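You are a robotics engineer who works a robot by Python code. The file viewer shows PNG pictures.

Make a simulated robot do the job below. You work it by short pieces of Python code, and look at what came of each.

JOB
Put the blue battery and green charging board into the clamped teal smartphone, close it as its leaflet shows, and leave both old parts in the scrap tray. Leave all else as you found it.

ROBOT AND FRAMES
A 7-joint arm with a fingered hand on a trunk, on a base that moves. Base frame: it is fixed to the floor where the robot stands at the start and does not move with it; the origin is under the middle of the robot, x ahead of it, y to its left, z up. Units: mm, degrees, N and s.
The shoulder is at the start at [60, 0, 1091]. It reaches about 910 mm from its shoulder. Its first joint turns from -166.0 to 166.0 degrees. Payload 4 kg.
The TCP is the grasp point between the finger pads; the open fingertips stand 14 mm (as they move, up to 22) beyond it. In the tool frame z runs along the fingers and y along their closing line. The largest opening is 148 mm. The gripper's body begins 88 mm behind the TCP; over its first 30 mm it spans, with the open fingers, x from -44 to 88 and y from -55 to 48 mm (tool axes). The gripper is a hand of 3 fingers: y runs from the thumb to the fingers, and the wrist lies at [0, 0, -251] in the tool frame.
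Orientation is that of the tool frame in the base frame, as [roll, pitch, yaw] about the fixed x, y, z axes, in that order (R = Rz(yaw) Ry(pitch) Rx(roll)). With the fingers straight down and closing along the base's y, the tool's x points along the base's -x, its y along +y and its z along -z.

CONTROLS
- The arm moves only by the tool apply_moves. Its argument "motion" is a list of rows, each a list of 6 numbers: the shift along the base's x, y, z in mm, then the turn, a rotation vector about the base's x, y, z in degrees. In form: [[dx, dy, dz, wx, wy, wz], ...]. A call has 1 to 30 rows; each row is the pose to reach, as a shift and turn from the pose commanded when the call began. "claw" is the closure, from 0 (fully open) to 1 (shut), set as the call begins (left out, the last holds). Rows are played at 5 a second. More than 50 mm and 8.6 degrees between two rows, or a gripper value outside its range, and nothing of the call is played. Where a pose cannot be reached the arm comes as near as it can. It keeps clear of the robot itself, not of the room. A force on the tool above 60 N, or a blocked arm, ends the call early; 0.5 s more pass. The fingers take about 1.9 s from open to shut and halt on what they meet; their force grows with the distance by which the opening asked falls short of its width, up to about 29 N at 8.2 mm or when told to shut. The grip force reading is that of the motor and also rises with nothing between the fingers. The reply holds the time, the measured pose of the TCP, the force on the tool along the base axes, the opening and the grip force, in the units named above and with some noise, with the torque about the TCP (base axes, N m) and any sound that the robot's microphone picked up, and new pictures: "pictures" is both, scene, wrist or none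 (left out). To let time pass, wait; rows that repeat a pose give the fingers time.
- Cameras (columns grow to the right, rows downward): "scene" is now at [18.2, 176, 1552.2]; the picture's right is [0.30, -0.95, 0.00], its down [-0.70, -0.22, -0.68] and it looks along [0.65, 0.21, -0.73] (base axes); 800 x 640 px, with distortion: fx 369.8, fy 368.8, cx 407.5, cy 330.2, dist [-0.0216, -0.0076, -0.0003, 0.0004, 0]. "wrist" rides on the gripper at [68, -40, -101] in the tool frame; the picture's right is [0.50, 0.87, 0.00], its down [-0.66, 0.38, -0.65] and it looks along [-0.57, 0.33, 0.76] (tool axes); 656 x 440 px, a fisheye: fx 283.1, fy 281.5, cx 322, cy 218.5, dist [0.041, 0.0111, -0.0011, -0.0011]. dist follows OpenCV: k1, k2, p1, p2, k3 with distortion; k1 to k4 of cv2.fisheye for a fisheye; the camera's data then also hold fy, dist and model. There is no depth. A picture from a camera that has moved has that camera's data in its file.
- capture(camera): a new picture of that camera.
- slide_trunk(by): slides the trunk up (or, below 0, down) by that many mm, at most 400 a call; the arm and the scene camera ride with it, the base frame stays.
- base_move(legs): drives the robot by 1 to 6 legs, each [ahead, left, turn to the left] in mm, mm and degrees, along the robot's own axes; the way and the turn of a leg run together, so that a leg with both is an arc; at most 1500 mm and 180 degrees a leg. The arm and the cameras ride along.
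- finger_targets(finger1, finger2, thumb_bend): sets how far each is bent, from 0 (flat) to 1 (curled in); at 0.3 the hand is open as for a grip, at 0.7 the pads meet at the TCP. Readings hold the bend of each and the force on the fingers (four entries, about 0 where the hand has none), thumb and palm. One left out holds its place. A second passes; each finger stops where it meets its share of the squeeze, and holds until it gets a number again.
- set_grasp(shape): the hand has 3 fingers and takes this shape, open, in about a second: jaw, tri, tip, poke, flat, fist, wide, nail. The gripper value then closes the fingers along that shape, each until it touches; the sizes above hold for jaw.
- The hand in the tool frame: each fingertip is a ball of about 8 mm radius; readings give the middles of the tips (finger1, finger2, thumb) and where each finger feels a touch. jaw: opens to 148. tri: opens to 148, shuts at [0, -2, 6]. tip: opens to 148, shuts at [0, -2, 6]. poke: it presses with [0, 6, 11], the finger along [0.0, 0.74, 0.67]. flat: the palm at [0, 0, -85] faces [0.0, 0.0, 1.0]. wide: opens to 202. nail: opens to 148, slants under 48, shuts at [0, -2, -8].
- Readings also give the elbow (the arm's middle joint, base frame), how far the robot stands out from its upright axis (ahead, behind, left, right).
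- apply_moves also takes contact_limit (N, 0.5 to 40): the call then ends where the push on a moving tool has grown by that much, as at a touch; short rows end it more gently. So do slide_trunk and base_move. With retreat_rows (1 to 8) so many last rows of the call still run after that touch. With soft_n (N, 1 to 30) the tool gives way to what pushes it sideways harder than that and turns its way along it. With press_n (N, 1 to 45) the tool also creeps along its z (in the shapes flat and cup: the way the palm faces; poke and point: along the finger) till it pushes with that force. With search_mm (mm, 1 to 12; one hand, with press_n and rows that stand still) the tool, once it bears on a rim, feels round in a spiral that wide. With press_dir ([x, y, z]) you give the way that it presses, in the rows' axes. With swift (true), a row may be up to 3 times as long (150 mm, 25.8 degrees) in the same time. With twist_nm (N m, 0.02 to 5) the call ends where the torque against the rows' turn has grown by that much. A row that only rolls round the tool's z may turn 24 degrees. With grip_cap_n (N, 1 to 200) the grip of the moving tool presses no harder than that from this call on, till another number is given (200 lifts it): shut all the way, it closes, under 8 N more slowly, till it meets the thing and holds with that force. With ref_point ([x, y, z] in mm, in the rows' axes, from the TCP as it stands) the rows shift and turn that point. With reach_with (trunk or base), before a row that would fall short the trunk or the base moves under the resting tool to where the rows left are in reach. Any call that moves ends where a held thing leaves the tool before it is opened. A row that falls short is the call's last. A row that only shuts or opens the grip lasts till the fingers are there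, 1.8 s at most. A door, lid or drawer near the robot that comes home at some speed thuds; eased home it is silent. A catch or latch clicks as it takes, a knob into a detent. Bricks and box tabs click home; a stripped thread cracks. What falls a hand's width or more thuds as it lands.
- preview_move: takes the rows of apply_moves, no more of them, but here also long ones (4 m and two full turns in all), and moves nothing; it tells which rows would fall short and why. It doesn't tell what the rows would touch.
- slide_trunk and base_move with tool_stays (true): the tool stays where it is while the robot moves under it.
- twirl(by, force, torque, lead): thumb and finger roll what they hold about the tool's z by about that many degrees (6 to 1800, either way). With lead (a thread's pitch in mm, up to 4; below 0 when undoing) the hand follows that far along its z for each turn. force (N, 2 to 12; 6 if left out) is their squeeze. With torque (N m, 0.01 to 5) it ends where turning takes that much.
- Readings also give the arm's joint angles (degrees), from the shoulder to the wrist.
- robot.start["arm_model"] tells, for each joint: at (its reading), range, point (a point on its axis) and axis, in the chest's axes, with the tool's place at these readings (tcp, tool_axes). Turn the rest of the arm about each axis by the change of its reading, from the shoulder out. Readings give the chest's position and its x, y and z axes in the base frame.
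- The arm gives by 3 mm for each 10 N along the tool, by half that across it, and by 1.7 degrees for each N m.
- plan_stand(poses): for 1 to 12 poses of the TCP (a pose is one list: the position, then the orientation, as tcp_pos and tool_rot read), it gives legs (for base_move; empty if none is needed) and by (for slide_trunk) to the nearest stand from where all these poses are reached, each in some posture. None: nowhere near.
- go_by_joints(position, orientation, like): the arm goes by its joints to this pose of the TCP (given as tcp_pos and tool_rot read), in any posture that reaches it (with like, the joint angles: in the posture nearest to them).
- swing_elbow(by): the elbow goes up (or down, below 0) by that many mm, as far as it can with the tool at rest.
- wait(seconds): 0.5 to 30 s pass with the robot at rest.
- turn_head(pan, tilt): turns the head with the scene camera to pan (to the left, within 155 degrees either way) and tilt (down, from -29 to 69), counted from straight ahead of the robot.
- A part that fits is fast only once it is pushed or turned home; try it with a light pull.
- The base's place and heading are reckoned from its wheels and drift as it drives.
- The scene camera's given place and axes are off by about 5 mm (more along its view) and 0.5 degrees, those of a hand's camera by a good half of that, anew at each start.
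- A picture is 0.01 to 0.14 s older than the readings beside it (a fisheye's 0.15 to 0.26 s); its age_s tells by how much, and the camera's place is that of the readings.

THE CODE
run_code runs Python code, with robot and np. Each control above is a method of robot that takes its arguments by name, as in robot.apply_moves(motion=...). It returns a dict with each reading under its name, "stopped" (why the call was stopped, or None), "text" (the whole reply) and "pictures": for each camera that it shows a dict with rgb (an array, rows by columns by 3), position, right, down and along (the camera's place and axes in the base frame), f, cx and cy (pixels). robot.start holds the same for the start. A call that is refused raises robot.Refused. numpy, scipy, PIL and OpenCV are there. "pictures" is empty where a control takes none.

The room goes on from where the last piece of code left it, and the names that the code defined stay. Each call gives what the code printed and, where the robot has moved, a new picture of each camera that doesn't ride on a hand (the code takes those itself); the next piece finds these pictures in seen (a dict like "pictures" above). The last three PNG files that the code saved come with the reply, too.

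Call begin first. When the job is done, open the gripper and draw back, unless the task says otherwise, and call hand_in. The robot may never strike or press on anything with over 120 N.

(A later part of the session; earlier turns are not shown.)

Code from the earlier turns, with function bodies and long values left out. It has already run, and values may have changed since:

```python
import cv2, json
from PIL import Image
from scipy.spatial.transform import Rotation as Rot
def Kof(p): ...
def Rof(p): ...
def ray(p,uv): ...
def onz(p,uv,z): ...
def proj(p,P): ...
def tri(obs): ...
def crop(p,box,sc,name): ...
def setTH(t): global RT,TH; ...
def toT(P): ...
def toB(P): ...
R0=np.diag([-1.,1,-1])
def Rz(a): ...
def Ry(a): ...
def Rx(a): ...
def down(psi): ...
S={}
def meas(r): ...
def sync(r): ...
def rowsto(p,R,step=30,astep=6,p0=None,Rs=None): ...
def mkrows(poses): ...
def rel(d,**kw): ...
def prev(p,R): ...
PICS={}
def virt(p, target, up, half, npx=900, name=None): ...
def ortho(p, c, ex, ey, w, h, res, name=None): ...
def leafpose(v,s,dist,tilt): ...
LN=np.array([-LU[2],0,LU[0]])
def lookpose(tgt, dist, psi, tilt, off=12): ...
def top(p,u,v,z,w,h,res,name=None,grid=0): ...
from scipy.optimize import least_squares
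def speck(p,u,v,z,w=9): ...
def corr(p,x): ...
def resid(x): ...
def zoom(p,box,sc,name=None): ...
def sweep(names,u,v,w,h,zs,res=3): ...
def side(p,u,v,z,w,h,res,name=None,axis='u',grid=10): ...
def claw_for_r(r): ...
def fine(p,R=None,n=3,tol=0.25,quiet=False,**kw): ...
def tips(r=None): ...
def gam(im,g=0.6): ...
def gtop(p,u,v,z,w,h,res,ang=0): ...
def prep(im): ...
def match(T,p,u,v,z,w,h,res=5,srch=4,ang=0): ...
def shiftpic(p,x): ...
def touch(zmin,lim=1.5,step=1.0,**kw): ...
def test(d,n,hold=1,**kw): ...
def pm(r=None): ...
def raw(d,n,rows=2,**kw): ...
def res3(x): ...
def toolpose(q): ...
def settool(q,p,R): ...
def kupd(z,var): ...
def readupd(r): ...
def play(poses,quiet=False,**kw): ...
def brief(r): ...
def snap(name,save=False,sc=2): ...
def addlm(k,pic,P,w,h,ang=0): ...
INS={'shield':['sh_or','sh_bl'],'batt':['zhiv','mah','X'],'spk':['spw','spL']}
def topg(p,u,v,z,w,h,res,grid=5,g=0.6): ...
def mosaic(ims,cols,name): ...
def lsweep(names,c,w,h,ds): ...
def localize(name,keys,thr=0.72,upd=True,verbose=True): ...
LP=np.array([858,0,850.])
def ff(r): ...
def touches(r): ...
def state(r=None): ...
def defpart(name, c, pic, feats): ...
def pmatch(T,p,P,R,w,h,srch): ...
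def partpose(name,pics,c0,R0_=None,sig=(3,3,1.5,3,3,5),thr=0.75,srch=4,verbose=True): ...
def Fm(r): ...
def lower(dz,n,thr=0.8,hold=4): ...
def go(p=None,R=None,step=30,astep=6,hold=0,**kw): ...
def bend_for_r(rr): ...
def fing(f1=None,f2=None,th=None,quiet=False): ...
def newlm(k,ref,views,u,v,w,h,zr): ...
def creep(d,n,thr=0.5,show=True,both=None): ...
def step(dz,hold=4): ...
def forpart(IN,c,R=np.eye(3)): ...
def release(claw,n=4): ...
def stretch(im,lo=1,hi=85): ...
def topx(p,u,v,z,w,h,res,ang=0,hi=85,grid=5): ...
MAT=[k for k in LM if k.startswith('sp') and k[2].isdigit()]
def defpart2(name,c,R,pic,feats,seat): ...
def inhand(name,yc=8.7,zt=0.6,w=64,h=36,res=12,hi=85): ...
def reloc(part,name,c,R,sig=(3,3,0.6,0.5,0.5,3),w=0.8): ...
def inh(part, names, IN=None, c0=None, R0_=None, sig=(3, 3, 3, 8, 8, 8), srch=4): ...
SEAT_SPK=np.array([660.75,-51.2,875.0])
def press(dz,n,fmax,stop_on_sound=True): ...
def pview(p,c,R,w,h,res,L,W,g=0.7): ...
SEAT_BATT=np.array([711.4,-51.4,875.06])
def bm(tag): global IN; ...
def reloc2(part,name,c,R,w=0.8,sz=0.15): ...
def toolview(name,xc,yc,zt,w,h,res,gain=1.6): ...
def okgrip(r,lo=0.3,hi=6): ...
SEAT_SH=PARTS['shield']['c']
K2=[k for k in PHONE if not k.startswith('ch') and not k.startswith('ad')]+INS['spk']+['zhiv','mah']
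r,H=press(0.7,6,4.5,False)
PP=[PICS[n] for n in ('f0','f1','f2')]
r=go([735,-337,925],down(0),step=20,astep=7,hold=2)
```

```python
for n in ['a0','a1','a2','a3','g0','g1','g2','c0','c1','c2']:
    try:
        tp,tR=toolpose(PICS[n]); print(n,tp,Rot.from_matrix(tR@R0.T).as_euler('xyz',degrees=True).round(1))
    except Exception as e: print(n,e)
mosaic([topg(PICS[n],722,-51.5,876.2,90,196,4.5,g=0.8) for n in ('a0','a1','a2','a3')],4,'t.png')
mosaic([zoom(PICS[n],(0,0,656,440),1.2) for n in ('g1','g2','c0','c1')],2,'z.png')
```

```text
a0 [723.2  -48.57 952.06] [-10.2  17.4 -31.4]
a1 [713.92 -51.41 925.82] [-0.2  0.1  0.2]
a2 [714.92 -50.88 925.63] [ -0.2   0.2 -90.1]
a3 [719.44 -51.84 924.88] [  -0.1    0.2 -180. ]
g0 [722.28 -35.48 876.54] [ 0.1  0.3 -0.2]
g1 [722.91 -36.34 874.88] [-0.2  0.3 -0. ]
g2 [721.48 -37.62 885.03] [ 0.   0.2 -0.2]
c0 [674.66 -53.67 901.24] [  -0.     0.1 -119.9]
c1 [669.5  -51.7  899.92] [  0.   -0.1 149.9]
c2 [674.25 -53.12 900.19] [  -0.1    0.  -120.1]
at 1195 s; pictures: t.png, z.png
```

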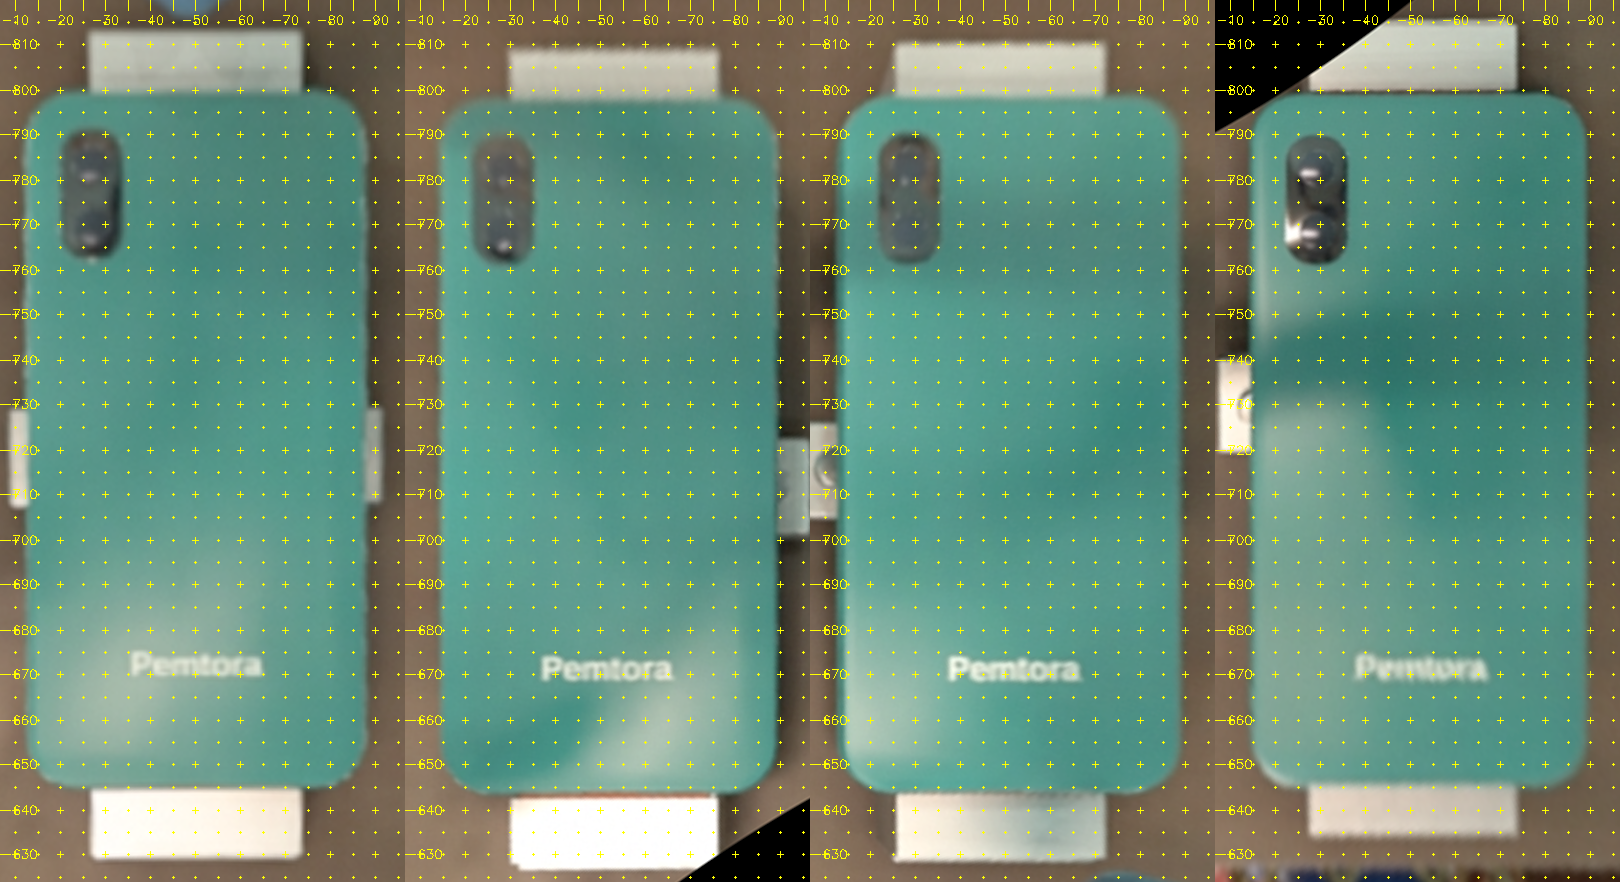

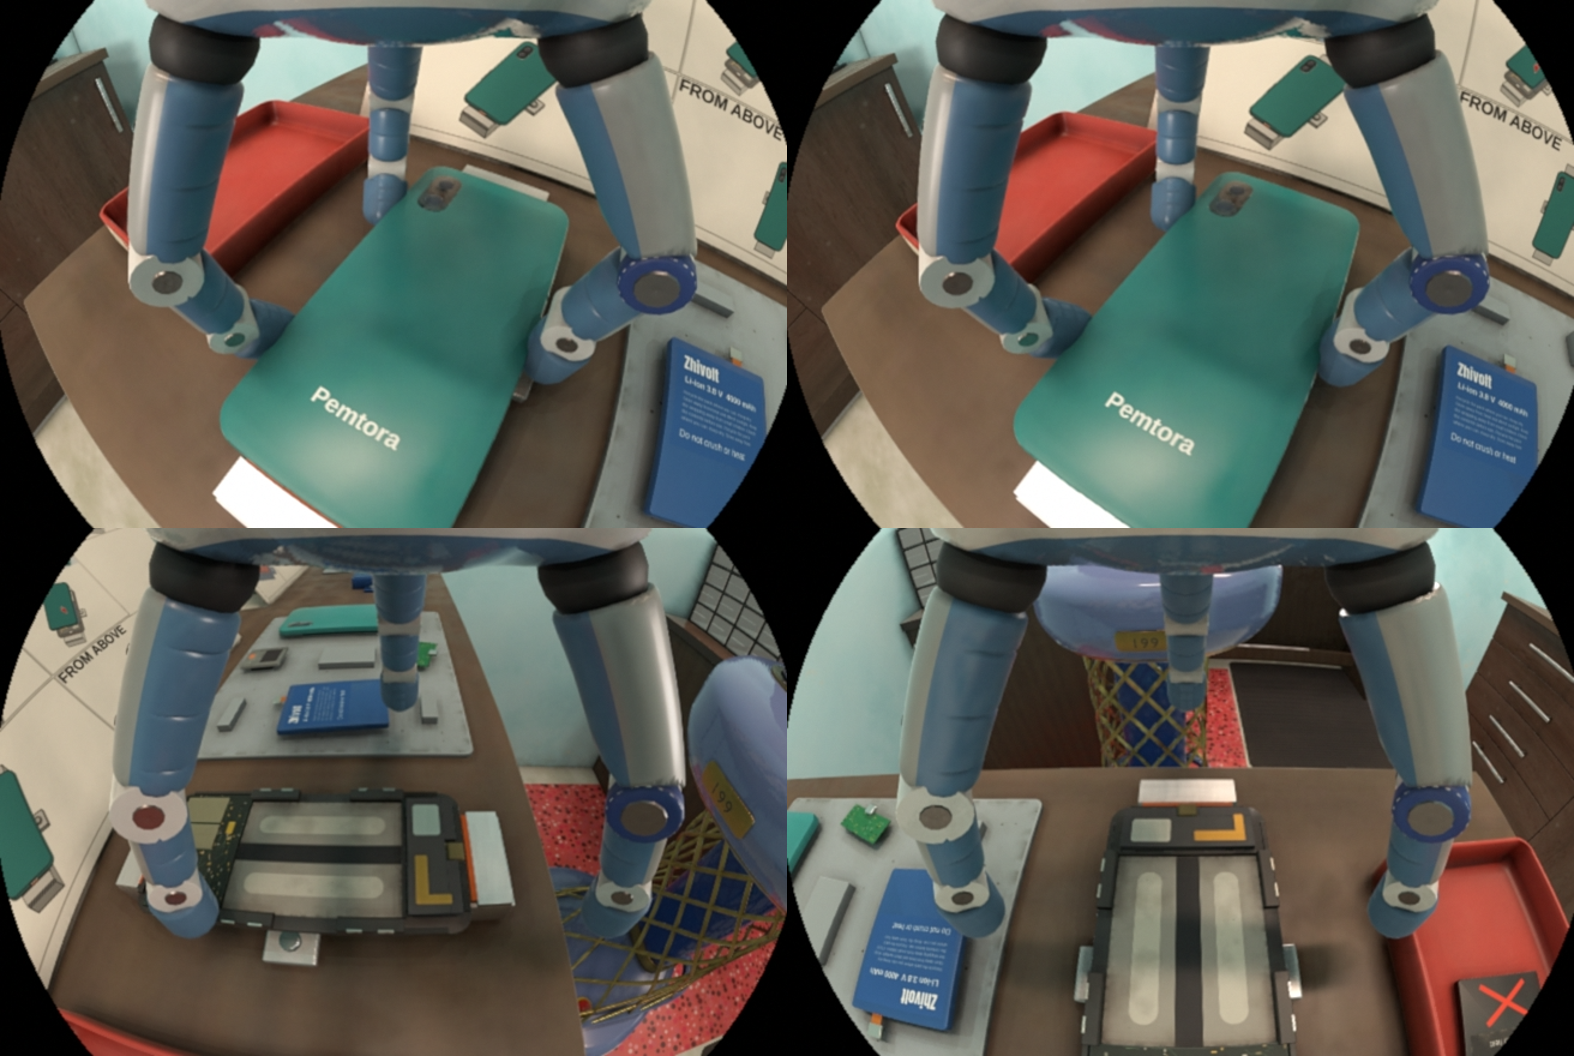

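```python
zoom(PICS['g0'],(0,0,656,440),2,'g0.png')
```

```text
at 1195 s; pictures: g0.png
```

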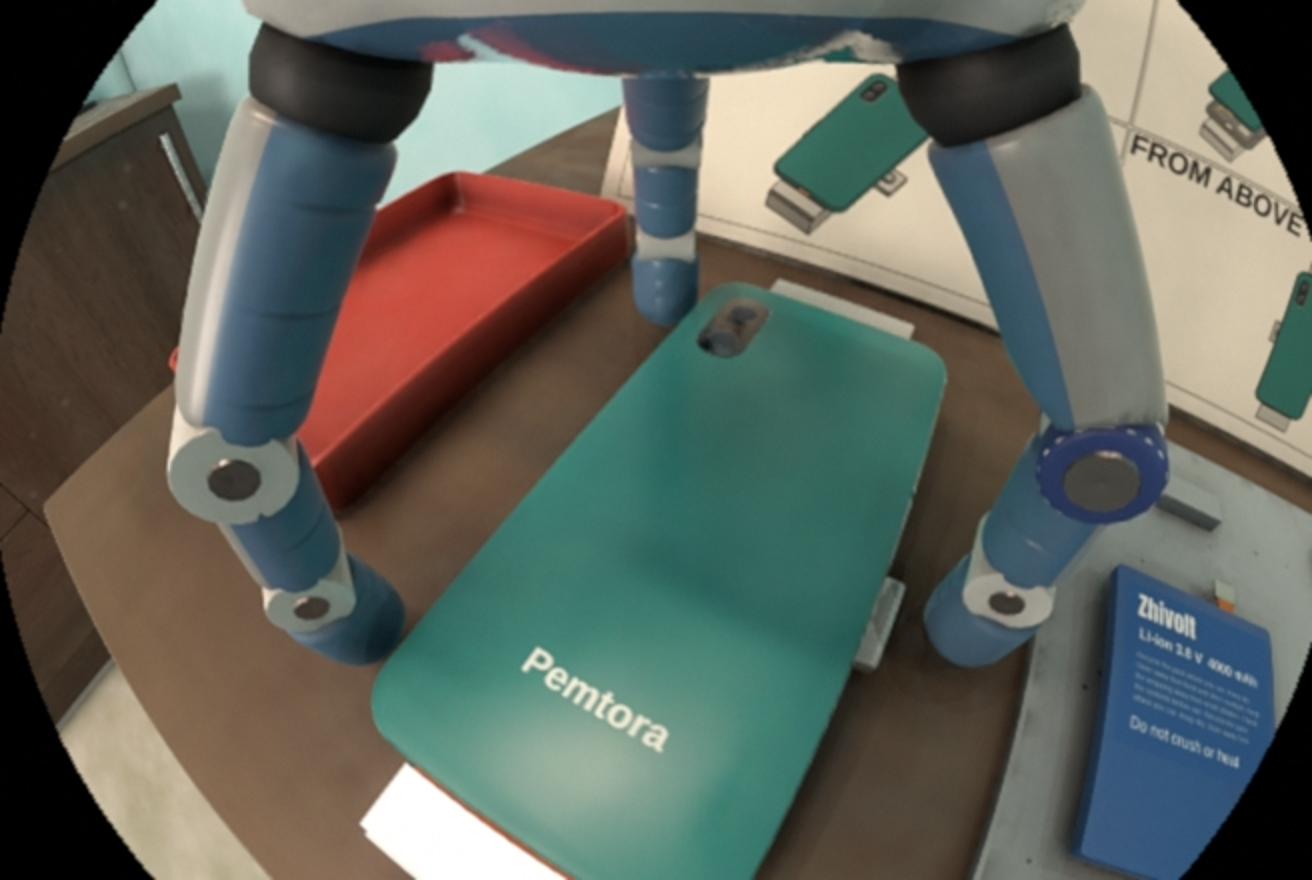

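```python
G0=PICS['g0']
mosaic([topg(G0,722,-51.5,876.2,100,180,6,g=0.8),topg(PICS['a1'],722,-51.5,876.2,100,180,6,g=0.8)],2,'t.png')
```

```text
at 1195 s; pictures: t.png
```

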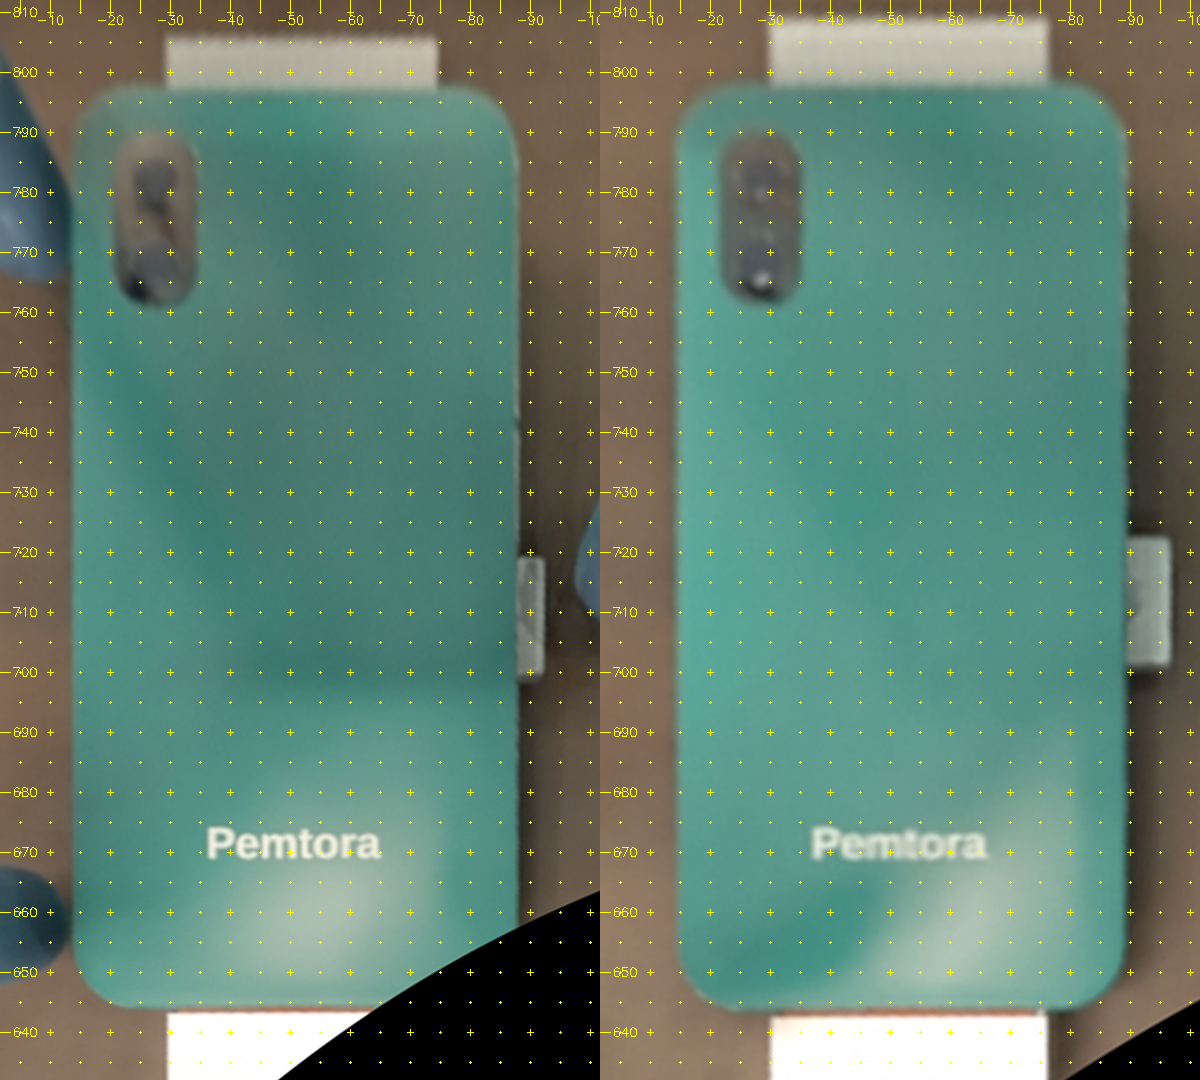

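```python
tp,tR=toolpose(PICS['g0']); G0=settool(PICS['g0'],tp+[0.6,-0.65,0],tR)
SEAT_CV=np.array([721.9,-51.3,876.2])
prep0=prep
def prepG(im):
    a=im.astype(np.float32); g=(a[...,1]-a[...,0])/(a[...,1]+a[...,0]+25)
    return np.clip(g,0.03,0.2).astype(np.float32)*1000
def withG(f,*a,**k):
    global prep
    prep=prepG
    try: return f(*a,**k)
    finally: prep=prep0
CF=[(-49.9,9,0,12,9),(-49.9,0,0,12,9),(-49.9,-9,0,12,9),(42.5,23,0,19,9),(66,23,0,19,9),(73,33.5,0,13,13),(73,-33.5,0,13,13),(-73.5,33.5,0,13,13)]
withG(defpart2,'cover',SEAT_CV,np.eye(3),G0,CF,SEAT_CV)
def cpose(pics,c,R=None,**k): return withG(partpose,'cover',pics,c,R,**k)
for n in ('a1','a2','a3','g1'): print(n,end=' '); cpose(PICS[n],SEAT_CV,thr=0.7)
for n in ('v0','v1','v2'): print(n,end=' '); cpose(PICS[n],(726.5,-357.6,866.6),Rz(-3.9),thr=0.7)
CV0=cpose([PICS[n] for n in ('v0','v1','v2')],(726.5,-357.6,866.6),Rz(-3.9),thr=0.7)
im=prepG(ortho(G0,SEAT_CV,[0,-1,0],[1,0,0],90,170,5)); im2=prepG(ortho(PICS['v2'],CV0[0],CV0[1]@[0,-1,0],CV0[1]@[1,0,0],90,170,5))
Image.fromarray(np.hstack([im,im2]).astype(np.uint8)).save('t.png')
```

```text
a1 cover [0, 1, 2, 3, 4, 5, 6, 7] rms 0.29 c [721.1  -51.9  877.47] rpy [-0.6   0.23  0.18] sd [0.08 0.1  0.26 0.28 0.19 0.07] | to seat [-0.8  -0.6   1.27]
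a2 cover [0, 1, 2, 3, 4, 7] rms 0.44 c [721.39 -50.46 879.06] rpy [-0.08  4.33 -1.93] sd [0.09 0.15 0.35 1.27 0.62 0.24] | to seat [-0.51  0.84  2.86]
a3 cover [0, 1, 2, 3, 5, 6, 7] rms 1.16 c [723.56 -51.06 878.92] rpy [-1.   -0.65  0.79] sd [0.13 0.1  0.34 1.09 0.37 0.1 ] | to seat [1.66 0.24 2.72]
g1 cover [0, 1, 2, 3, 4, 5, 6, 7] rms 0.16 c [721.85 -51.32 876.16] rpy [-0.04 -0.05  0.09] sd [0.04 0.06 0.12 0.18 0.09 0.05] | to seat [-0.05 -0.02 -0.04]
v0 cover [0, 1, 2, 3, 5, 6] rms 0.33 c [ 726.78 -357.76  865.81] rpy [-0.06 -1.23 -3.79] sd [0.11 0.08 0.88 0.34 0.64 0.09] | to seat [   4.88 -306.46  -10.39]
v1 cover [0, 1, 2, 3, 5, 6, 7] rms 1.06 c [ 726.49 -356.65  867.19] rpy [-1.77 -1.02 -2.88] sd [0.22 0.18 0.3  0.87 0.64 0.25] | to seat [   4.59 -305.35   -9.01]
v2 cover [0, 1, 2, 3, 4, 6, 7] rms 0.44 c [ 726.08 -358.22  868.06] rpy [-3.51  1.24 -3.98] sd [0.08 0.12 0.29 0.63 0.39 0.12] | to seat [   4.18 -306.92   -8.14]
cover [0, 1, 2, 3, 5, 6, 0, 1, 2, 3, 6, 7, 0, 1, 2, 3, 5, 6, 7] rms 0.73 c [ 726.36 -357.83  866.68] rpy [-0.02 -0.75 -3.94] sd [0.07 0.05 0.14 0.38 0.16 0.06] | to seat [   4.46 -306.53   -9.52]
at 1195 s; pictures: t.png
```

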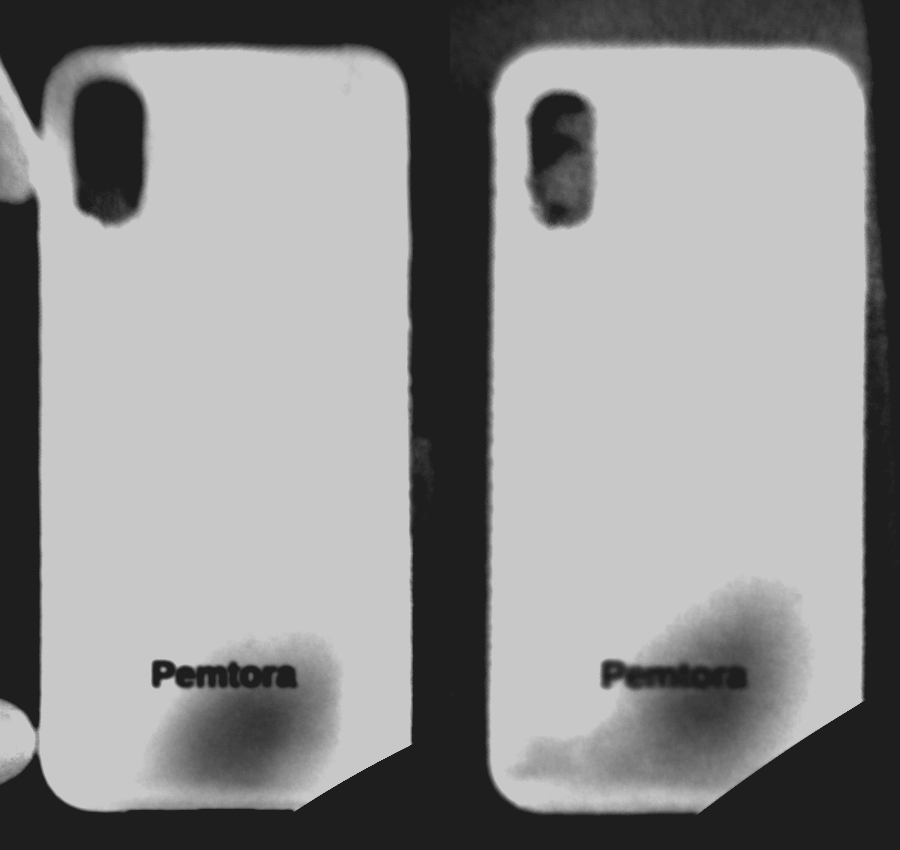

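```python
CV0=(np.array([726.4,-357.8,866.6]),Rz(-3.94))
Rc=down(-3.94); tg=CV0[0]+CV0[1]@np.array([0,15.0,2.9])
r=go(tg+[0,0,20],Rc,step=12,claw=claw_for_r(70),hold=2)
r=go(tg+[0,0,3],Rc,step=5,hold=1,contact_limit=3)
r=creep([0,0,-1.0],3,thr=0.4); state(r)
snap('v3',True); localize('v3',MAT,thr=0.65); res=cpose(PICS['v3'],*CV0,thr=0.7)
```

```text
est [ 727.4 -342.8  889.3] read [ 727.4 -342.5  888.2] rpy [ 0.   0.  -3.6] F [-0.1 -0.1 -0.4] gap 124.1 grip 0.1 ff [0.0, 0.0, 0.0] | stop: -
est [ 727.6 -342.9  872.6] read [ 728.9 -343.2  873.2] rpy [ 0.1  0.  -3.5] F [0.8 0.4 0.6] gap 124.2 grip 0.1 ff [0.0, 0.0, 0.0] | stop: -
[ 727.59 -342.88  871.6 ] [0. 0. 0.] [-0.1 -0.2 -0. ] None 
[ 727.65 -342.82  870.73] [0.1 0.  0. ] [ 0.2  0.2 -0.2] None 
[ 727.73 -342.76  869.93] [0.1 0.  0. ] [0.1 0.  0.5] None 
 tips [[668.8, -303.3, 864.9], [791.4, -312.2, 863.6], [723.1, -412.9, 863.2]] 
 touch None tool tips [[61.5, 35.3, 5.0], [-61.4, 34.9, 6.3], [-0.2, -70.3, 6.7]]
loc v3 6 rms 0.47 dx [-1.16 -0.16  0.77  0.05 -0.   -0.05] tool [ 727.28 -342.71  869.99] [ 0.26  0.1  -3.68] est [ 727.73 -342.76  869.93]
cover [0, 1, 2, 3, 4, 5, 6, 7] rms 0.29 c [ 726.11 -357.83  866.33] rpy [-0.5   0.14 -4.09] sd [0.06 0.06 0.15 0.24 0.13 0.05] | to seat [   4.21 -306.53   -9.87]
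at 1200 s; pictures: scene, v3.png
```

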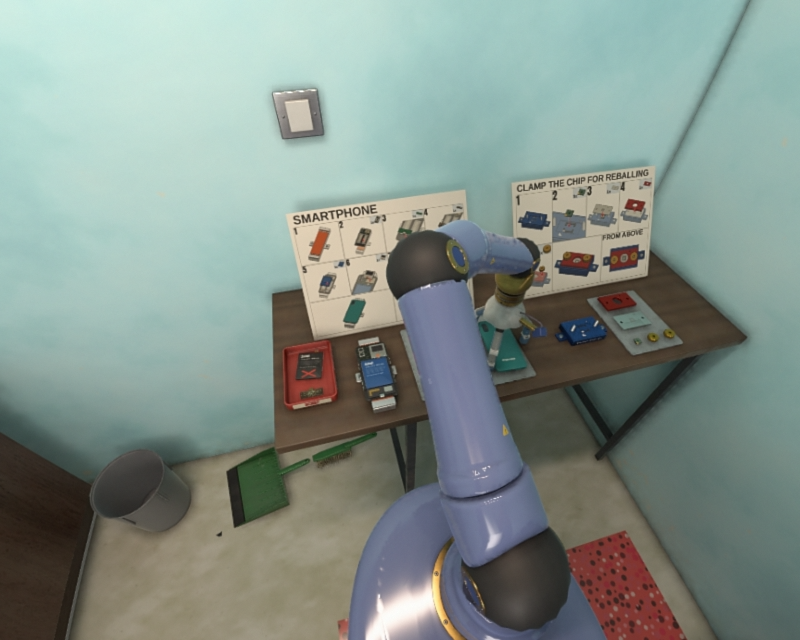

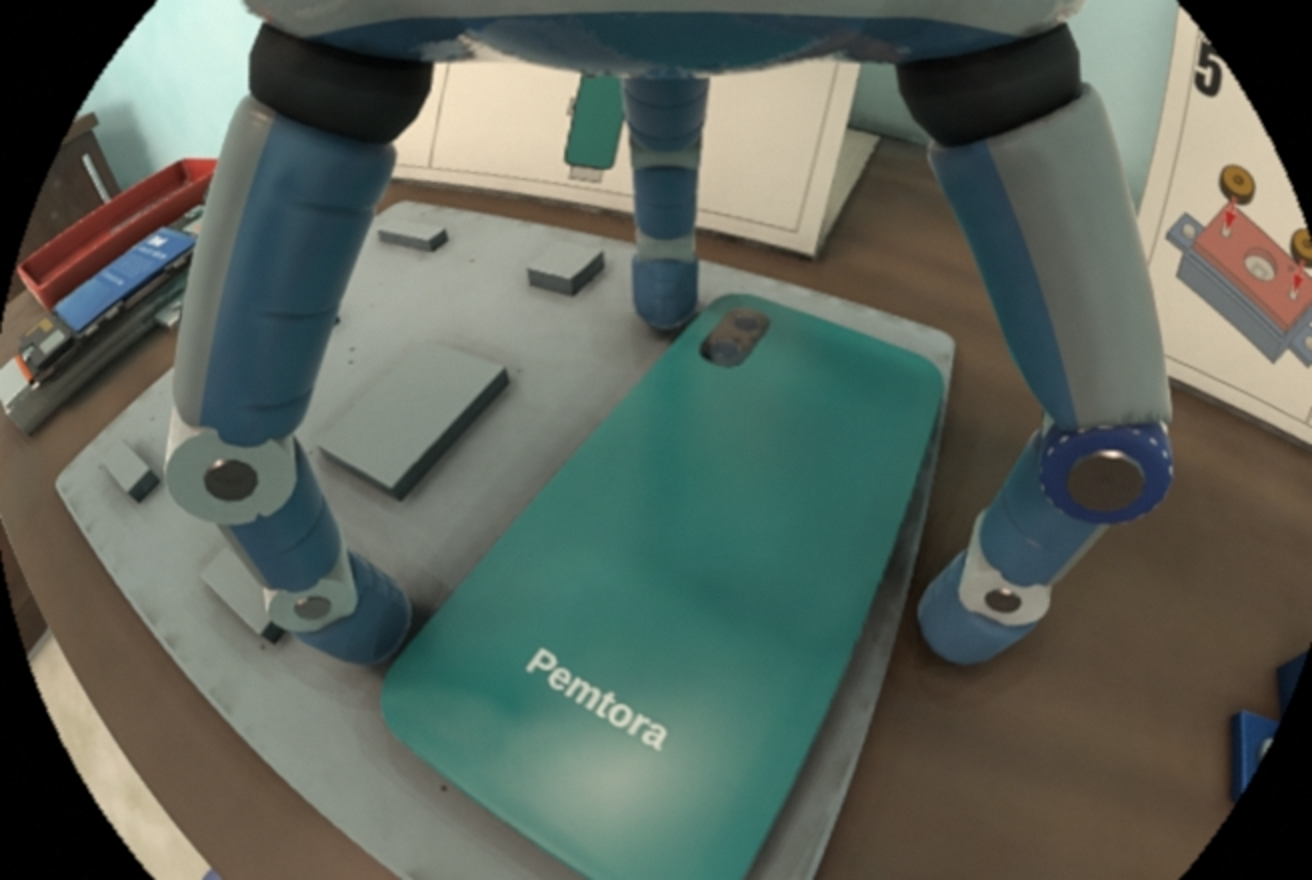

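```python
r,h,st=step(-0.7)
r=go(claw=claw_for_r(50),grip_cap_n=7,hold=10); state(r)
r=robot.wait(seconds=1); S['r']=r; brief(r); state(r)
def cinh(names,IN=None,c0=None,R0_=None):
    return withG(inh,'cover',names,IN,c0,R0_,sig=(3,3,3,4,4,4),srch=5)
snap('v4'); IN=cinh(['v4'],None,*CV0)
for dz in (1,2,3):
    r,h,st=step(dz)
    if ff(r).min()<0.4: break
r=robot.wait(seconds=1); S['r']=r; brief(r); state(r)
snap('v5',True); I=cinh(['v5'],IN)
```

```text
[ 727.54 -342.73  869.27] [0.1 0.  0. ] g 0.1 F [-0.1  0.1  0.2] None [5.  6.3 6.7] [] 
est [ 727.5 -342.7  869.3] read [ 727.9 -342.6  869.5] rpy [ 0.1  0.  -3.5] F [0.  0.1 0.1] gap 87.5 grip 6.8 ff [4.9, 4.6, 9.5] | stop: -
 tips [[688.2, -315.7, 863.9], [770.2, -321.3, 863.4], [724.1, -401.9, 862.8]] 
 touch [[688.3, -320.5, 863.7], [769.9, -324.8, 863.3], [723.8, -398.5, 864.3]] tool tips [[41.0, 24.4, 5.5], [-41.2, 24.2, 5.9], [-0.4, -59.3, 6.3]]
est [ 727.5 -342.7  869.3] read [ 728.  -342.5  869.4] rpy [ 0.1  0.  -3.5] F [-0.2 -0.1  0.1] gap 87.6 grip 6.7 ff [5.1, 4.6, 9.6] | stop: -
 tips [[688.2, -315.7, 863.9], [770.3, -321.5, 864.4], [723.5, -404.5, 863.4]] 
 touch [[688.6, -320.1, 863.2], [770.2, -325.6, 864.1], [724.4, -398.6, 865.3]] tool tips [[41.0, 24.4, 5.5], [-41.3, 24.0, 4.9], [0.0, -61.9, 5.7]]
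cover [0, 1, 2, 3, 4, 5, 6, 7] rms 0.36 c [ 725.84 -361.    867.33] rpy [-1.14 -0.02 -4.16] sd [0.05 0.06 0.14 0.24 0.13 0.05] | to seat [   3.94 -309.7    -8.87]
  in hand [  0.5  -18.36   1.88]
[ 727.68 -342.72  870.31] [4.9 4.6 9.6] g 7.3 F [-0.2  0.2  0.1] [[688.7, -320.1, 864.7], [769.5, -325.3, 864.9], [724.2, -398.8, 866.5]] [5.5 4.9 5.7] [] 
[ 727.66 -342.65  872.39] [5.1 4.6 9.6] g 6.8 F [ 0.  -0.1 -0.3] [[688.5, -321.2, 866.4], [769.7, -325.2, 867.6], [723.9, -398.9, 868.1]] [5.5 4.9 5.7] [] 
[ 727.73 -342.66  875.42] [5.  4.5 9.5] g 7.4 F [-0.3 -0.1  0. ] [[688.8, -321.1, 869.1], [770.1, -325.8, 871.0], [723.9, -398.3, 871.6]] [5.5 4.9 5.7] [] 
est [ 727.7 -342.7  875.4] read [ 728.8 -342.9  875.7] rpy [ 0.1  0.  -3.5] F [-0.1 -0.1 -0.2] gap 87.6 grip 6.6 ff [5.0, 4.6, 9.7] | stop: -
 tips [[688.4, -315.6, 870.0], [770.5, -321.4, 870.5], [723.7, -404.4, 869.5]] 
 touch [[689.7, -320.2, 869.8], [770.1, -325.3, 870.8], [724.3, -398.8, 871.5]] tool tips [[41.0, 24.4, 5.5], [-41.3, 24.0, 4.9], [0.0, -61.9, 5.7]]
cover [0, 1, 2, 3, 4, 5, 6, 7] rms 0.32 c [ 726.05 -360.88  873.41] rpy [-1.21 -0.04 -4.12] sd [0.06 0.06 0.14 0.27 0.15 0.05] | to seat [   4.15 -309.58   -2.79]
  in hand [  0.49 -18.3    1.95]
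at 1211 s; pictures: scene, v5.png
```

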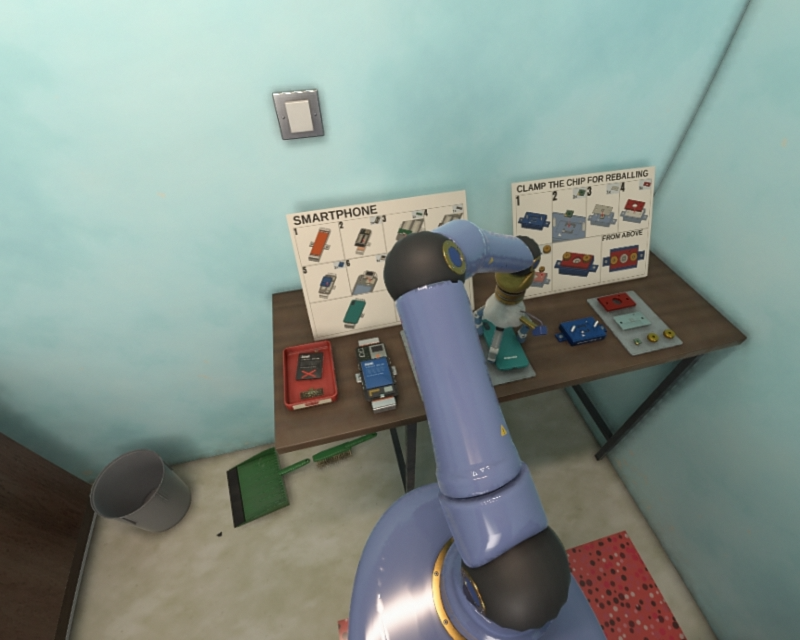

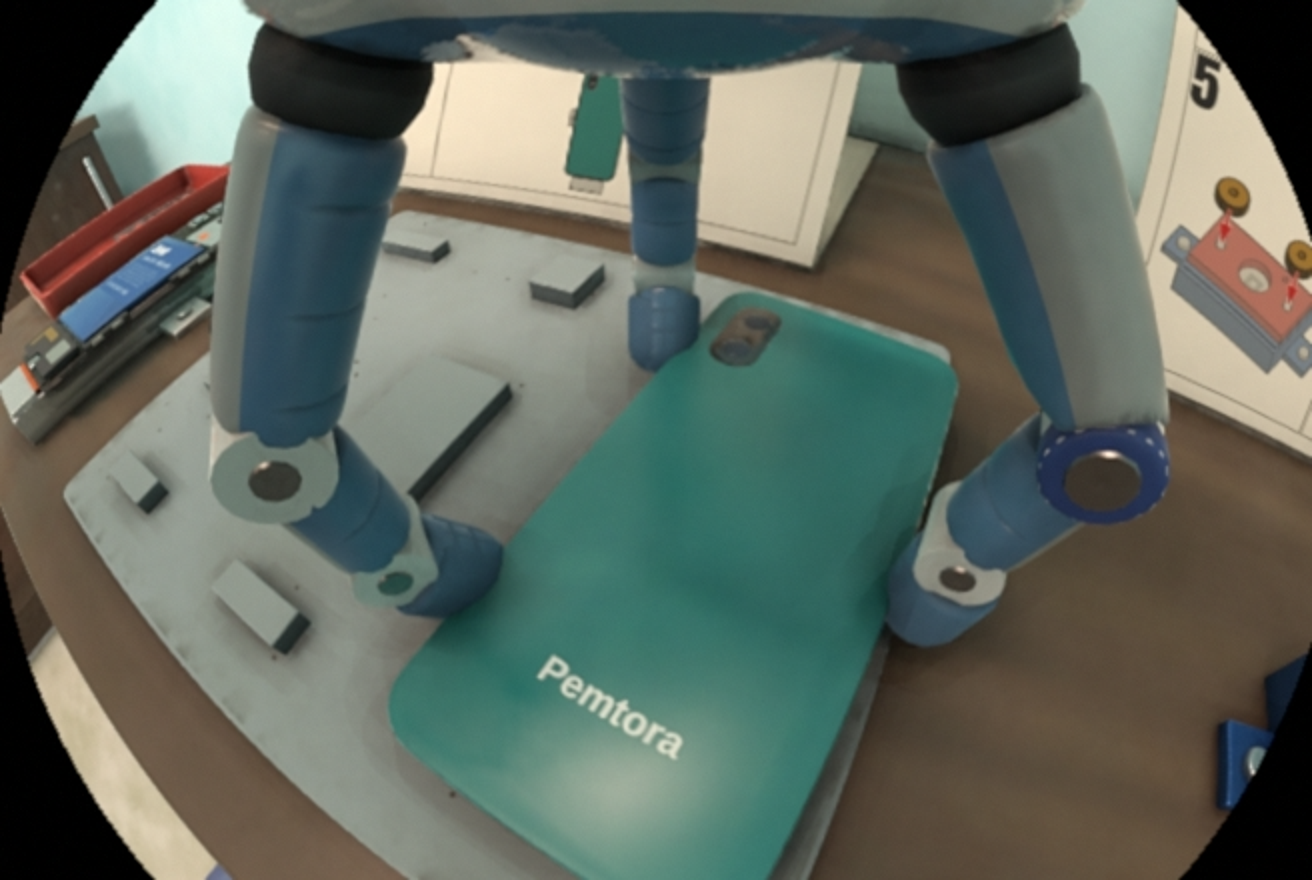

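```python
IN=I
r=rel([0,0,28],step=7)
pt,Rt=forpart(IN,[722,-150,901]); r=go(pt,Rt,step=15,astep=2,hold=2)
snap('v6'); localize('v6',K2+INS['shield']); I=cinh(['v6'],IN); IN=I or IN
pt,Rt=forpart(IN,SEAT_CV+[0,0,20]); r=go(pt,Rt,step=10,astep=2,hold=1)
pt,Rt=forpart(IN,SEAT_CV+[0,0,11]); r=go(pt,Rt,step=4,astep=2,hold=2)
snap('v7',True); I=cinh(['v7'],IN); IN=I or IN
# static landmarks from the reference picture
def rawpx(x,y): return np.array([[655.5-x/2+0.0-0.5+0.25,439.5-y/2-0.5+0.25]])
def onleaf(p,uv):
    d=toT(ray(p,uv)[0]); o=toT(p['position']); t=((LP-o)@LN)/(d@LN); return o+d*t
GL=[]
for (x,y,z,s) in [(364,826,870.4,9),(778,281,870.4,7),(912,326,870.4,7),(45,510,850,10),(1215,522,857,8),(1085,687,853.1,5),(1028,860,853.1,5),(872,668,855,6),(800,205,None,14),(873,92,None,10),(892,183,None,9),(1160,158,None,14),(1260,203,None,14),(1275,415,None,10),(1225,135,None,12),(455,177,872,10)]:
    uv=rawpx(x,y)
    P=onleaf(G0,uv) if z is None else toT(onz(G0,uv,z)[0])
    GL.append((P,uv[0],s))
def patch(p,uv,s,up=4):
    xs=uv[0]+np.arange(-s*up,s*up+1)/up; ys=uv[1]+np.arange(-s*up,s*up+1)/up
    X,Y=np.meshgrid(xs,ys); return prep0(cv2.remap(p['rgb'],X.astype(np.float32),Y.astype(np.float32),cv2.INTER_CUBIC))
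def loc2(name,thr=0.85,upd=True,skip=()):
    p=PICS[name]; x=np.zeros(6); ob=[]
    for k,(P,uv0,s) in enumerate(GL):
        if k in skip: continue
        uv=proj(p,toB(P))[0]; sr=5
        m=cv2.matchTemplate(patch(p,uv,s+sr),patch(G0,uv0,s),cv2.TM_CCOEFF_NORMED)
        i,j=np.unravel_index(m.argmax(),m.shape)
        if m[i,j]<thr or min(i,j)<1 or max(i,j)>m.shape[0]-2: continue
        di=.5*(m[i-1,j]-m[i+1,j])/(m[i-1,j]-2*m[i,j]+m[i+1,j]); dj=.5*(m[i,j-1]-m[i,j+1])/(m[i,j-1]-2*m[i,j]+m[i,j+1])
        ob.append((k,P,uv+np.array([j+dj,i+di])/4-sr))
    if len(ob)<3: print('loc2 too few',len(ob)); return p
    PP=toB(np.array([o[1] for o in ob])); UV=np.array([o[2] for o in ob])
    f=lambda x:np.r_[((proj(shiftpic(p,x),PP)-UV)/0.2).ravel(),x/[1.2,1.2,1.2,.25,.25,.25]]
    so=least_squares(f,x,loss='soft_l1'); x=so.x; q=shiftpic(p,x); PICS[name]=q; tp,tR=toolpose(q)
    e=np.linalg.norm(f(x)[:-6].reshape(-1,2),axis=1)*.2
    print('loc2',name,{o[0]:round(float(a),2) for o,a in zip(ob,e)},'tool',tp.round(2),Rot.from_matrix(tR@R0.T).as_euler('xyz',degrees=True).round(2),'est',S['p'].round(2))
    if upd: kupd(tp,np.array([.06,.06,.1]))
    return q
for n in ('g1','g2'):
    PICS['tmp']=dict(PICS[n]); q=loc2('tmp',upd=False); cpose(q,SEAT_CV+[0,0,0 if n=='g1' else 9],thr=0.7,srch=5)
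q=loc2('v7',upd=False); res=cpose(q,SEAT_CV+[0,0,11],thr=0.7)
```

```text
est [ 727.9 -342.7  903.4] read [ 729.3 -343.1  903.2] rpy [ 0.   0.  -3.6] F [-0.5  0.   1.1] gap 87.6 grip 6.8 ff [4.9, 4.6, 9.6] | stop: -
est [ 722.1 -131.7  903.4] read [ 721.9 -131.6  903.5] rpy [1.3 0.  0.5] F [ 0.3 -0.  -0.2] gap 87.6 grip 7.3 ff [4.9, 4.6, 9.6] | stop: -
loc v6 12 rms 0.15 dx [-0.12  1.24 -1.01  0.01  0.09 -0.02] tool [ 722.81 -131.04  903.27] [1.2  0.11 0.51] est [ 722.14 -131.66  903.44]
cover [0, 1, 2, 3, 4, 5, 6, 7] rms 0.54 c [ 722.39 -149.61  900.75] rpy [ 0.69  0.18 -0.09] sd [0.05 0.08 0.14 0.19 0.1  0.07] | to seat [  0.49 -98.31  24.55]
  in hand [  0.42 -18.49   2.17]
est [722.  -32.8 898.7] read [721.4 -32.8 899.2] rpy [ 0.7 -0.1  0.3] F [ 0.5  0.1 -0.8] gap 87.6 grip 7.2 ff [4.9, 4.6, 9.6] | stop: -
est [722.2 -32.8 889.5] read [722.7 -32.7 889.3] rpy [ 0.7 -0.1  0.3] F [-0.  -0.1 -0.3] gap 87.6 grip 6.7 ff [5.0, 4.6, 9.6] | stop: -
cover [0, 1, 2, 3, 4, 5, 6, 7] rms 0.19 c [722.04 -51.12 887.  ] rpy [-0.4  -0.24  0.08] sd [0.05 0.05 0.13 0.2  0.11 0.04] | to seat [ 0.14  0.18 10.8 ]
  in hand [  0.37 -18.34   2.32]
loc2 tmp {0: 0.07, 1: 0.08, 2: 0.08, 3: 0.08, 4: 0.09, 5: 0.05, 6: 0.11, 7: 0.63, 8: 0.04, 9: 0.06, 10: 0.03, 11: 0.01, 12: 0.2, 13: 0.03, 14: 0.05, 15: 0.04} tool [722.99 -36.33 874.87] [-0.13  0.37 -0.09] est [722.23 -32.8  889.5 ]
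cover [0, 1, 2, 3, 4, 5, 6, 7] rms 0.14 c [721.92 -51.29 876.13] rpy [-0.02 -0.    0.02] sd [0.04 0.06 0.12 0.18 0.09 0.05] | to seat [ 0.02  0.01 -0.07]
loc2 tmp {0: 0.12, 3: 0.15, 4: 0.25, 5: 0.03, 6: 0.07, 8: 0.13, 9: 0.11, 10: 0.08, 11: 0.15, 12: 0.12, 13: 0.08, 14: 0.14, 15: 0.08} tool [722.05 -37.05 884.48] [ 0.19  0.21 -0.11] est [722.23 -32.8  889.5 ]
cover [0, 1, 2, 3, 4, 5, 6, 7] rms 0.23 c [720.87 -54.43 884.25] rpy [-0.55  0.29  0.  ] sd [0.04 0.06 0.13 0.19 0.1  0.05] | to seat [-1.03 -3.13  8.05]
loc2 v7 {0: 0.02, 3: 0.24, 4: 0.44, 6: 0.19, 7: 0.34, 8: 0.11, 9: 0.16, 10: 0.08, 11: 0.12, 12: 0.16, 13: 0.08, 14: 0.24, 15: 1.24} tool [722.27 -33.55 889.42] [ 0.76 -0.11  0.42] est [722.23 -32.8  889.5 ]
cover [0, 1, 2, 3, 4, 5, 6, 7] rms 0.19 c [722.03 -51.86 886.86] rpy [-0.21 -0.28 -0.05] sd [0.05 0.05 0.13 0.2  0.11 0.04] | to seat [ 0.13 -0.56 10.66]
at 1221 s; pictures: scene, v7.png
```

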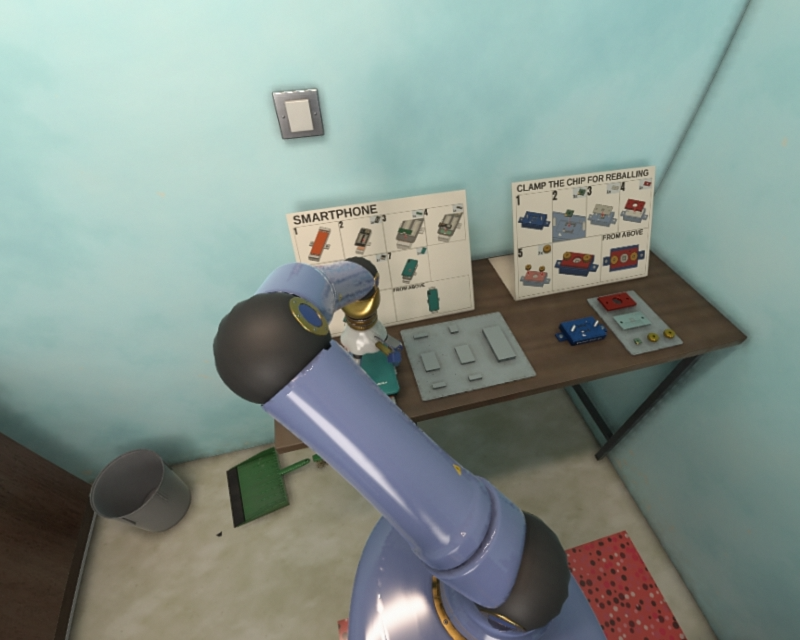

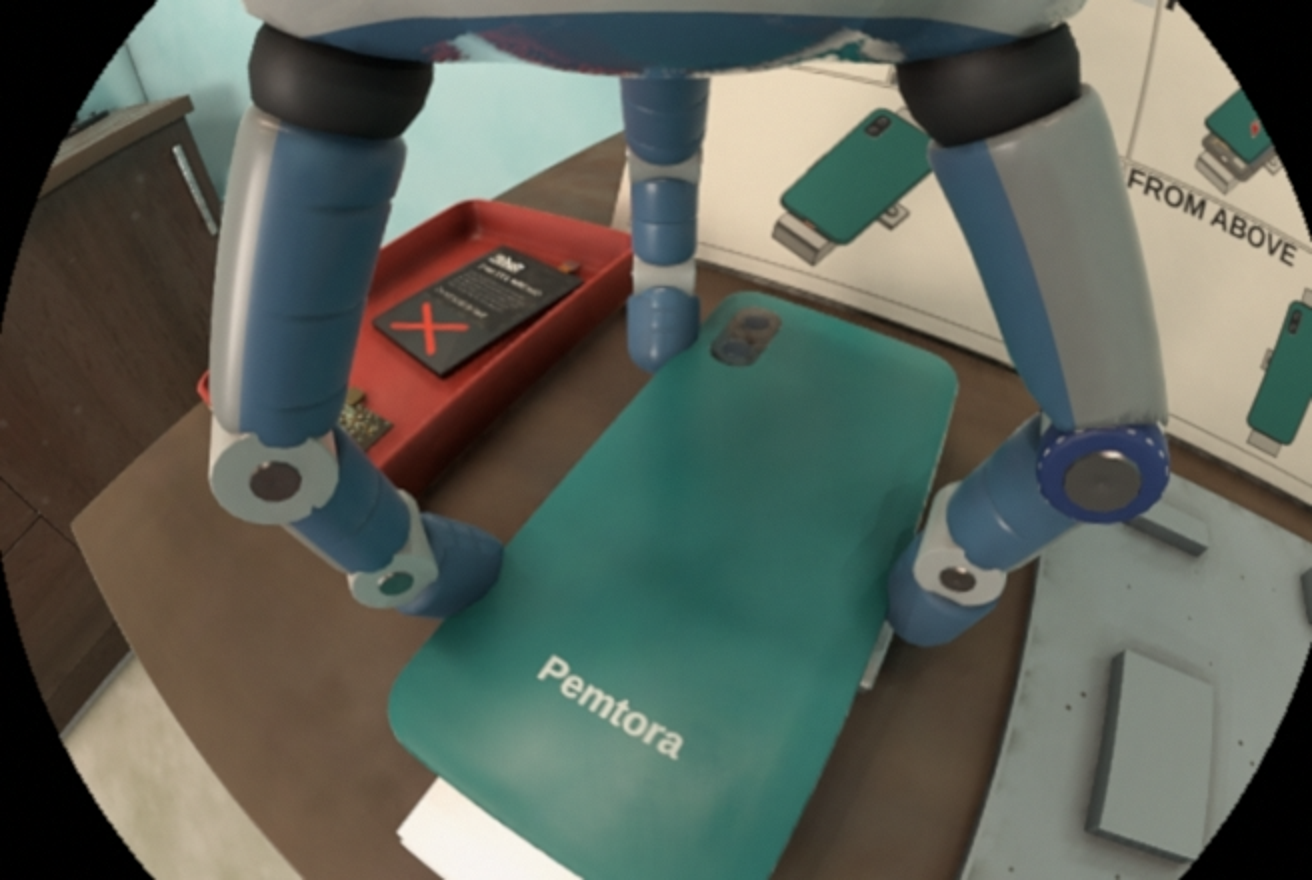

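```python
def cm(tag,dz):
    snap(tag); q=loc2(tag,upd=False,skip=(15,)); return cpose(q,SEAT_CV+[0,0,dz],thr=0.7)
r=rel([-0.1,0.55,-3.5],step=2,hold=2)
res=cm('v8',7); d=SEAT_CV-res[0]
r=rel([d[0],d[1],-1.0],hold=2)
for i in range(3):
    r,h,st=step(-0.8)
    if Fm(r)[2]>1.2 or h or st: break
res=cm('v9',4)
```

```text
est [722.1 -32.3 886. ] read [722.2 -32.4 885.9] rpy [ 0.7 -0.1  0.3] F [-0.  -0.2 -0.2] gap 87.6 grip 7.1 ff [5.1, 4.6, 9.6] | stop: -
loc2 v8 {0: 0.09, 3: 0.18, 4: 0.13, 7: 0.23, 8: 0.25, 9: 0.12, 10: 0.16, 11: 0.07, 12: 0.15, 13: 0.1, 14: 0.14} tool [722.35 -32.12 885.99] [ 0.74 -0.09  0.43] est [722.15 -32.27 885.98]
cover [0, 1, 2, 3, 4, 5, 6, 7] rms 0.18 c [722.12 -50.42 883.41] rpy [-0.19 -0.25 -0.04] sd [0.05 0.05 0.13 0.2  0.11 0.04] | to seat [0.22 0.88 7.21]
est [722.  -33.1 884.9] read [722.4 -33.1 884.6] rpy [ 0.7 -0.1  0.3] F [-0.2  0.  -0.3] gap 87.6 grip 6.9 ff [4.9, 4.6, 9.6] | stop: -
[722.02 -33.19 884.12] [5.  4.6 9.5] g 6.9 F [-0.   0.1 -0.2] [[681.6, -13.9, 878.3], [763.0, -13.0, 879.5], [722.9, -89.1, 879.3]] [5.5 4.9 5.7] [] 
[721.97 -33.12 883.34] [5.  4.7 9.6] g 6.7 F [-0.3  0.1  0.1] [[682.3, -12.9, 877.2], [763.0, -12.9, 878.7], [723.0, -88.8, 878.5]] [5.5 4.9 5.7] [] 
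[721.97 -33.12 882.54] [5.  4.6 9.6] g 7.7 F [-0.1 -0.3 -0.4] [[682.1, -12.8, 876.7], [762.4, -11.9, 877.5], [722.5, -89.1, 877.5]] [5.5 4.9 5.7] [] 
loc2 v9 {0: 0.01, 3: 0.08, 4: 0.07, 6: 0.16, 7: 0.66, 8: 0.17, 9: 0.25, 10: 0.13, 11: 0.08, 12: 0.08, 13: 0.08, 14: 0.13} tool [722.15 -33.15 882.76] [ 0.77 -0.13  0.41] est [721.97 -33.12 882.54]
cover [0, 1, 2, 3, 4, 5, 6, 7] rms 0.19 c [721.92 -51.46 880.16] rpy [-0.15 -0.3  -0.07] sd [0.05 0.05 0.13 0.2  0.11 0.04] | to seat [ 0.02 -0.16  3.96]
at 1226 s; pictures: scene
```

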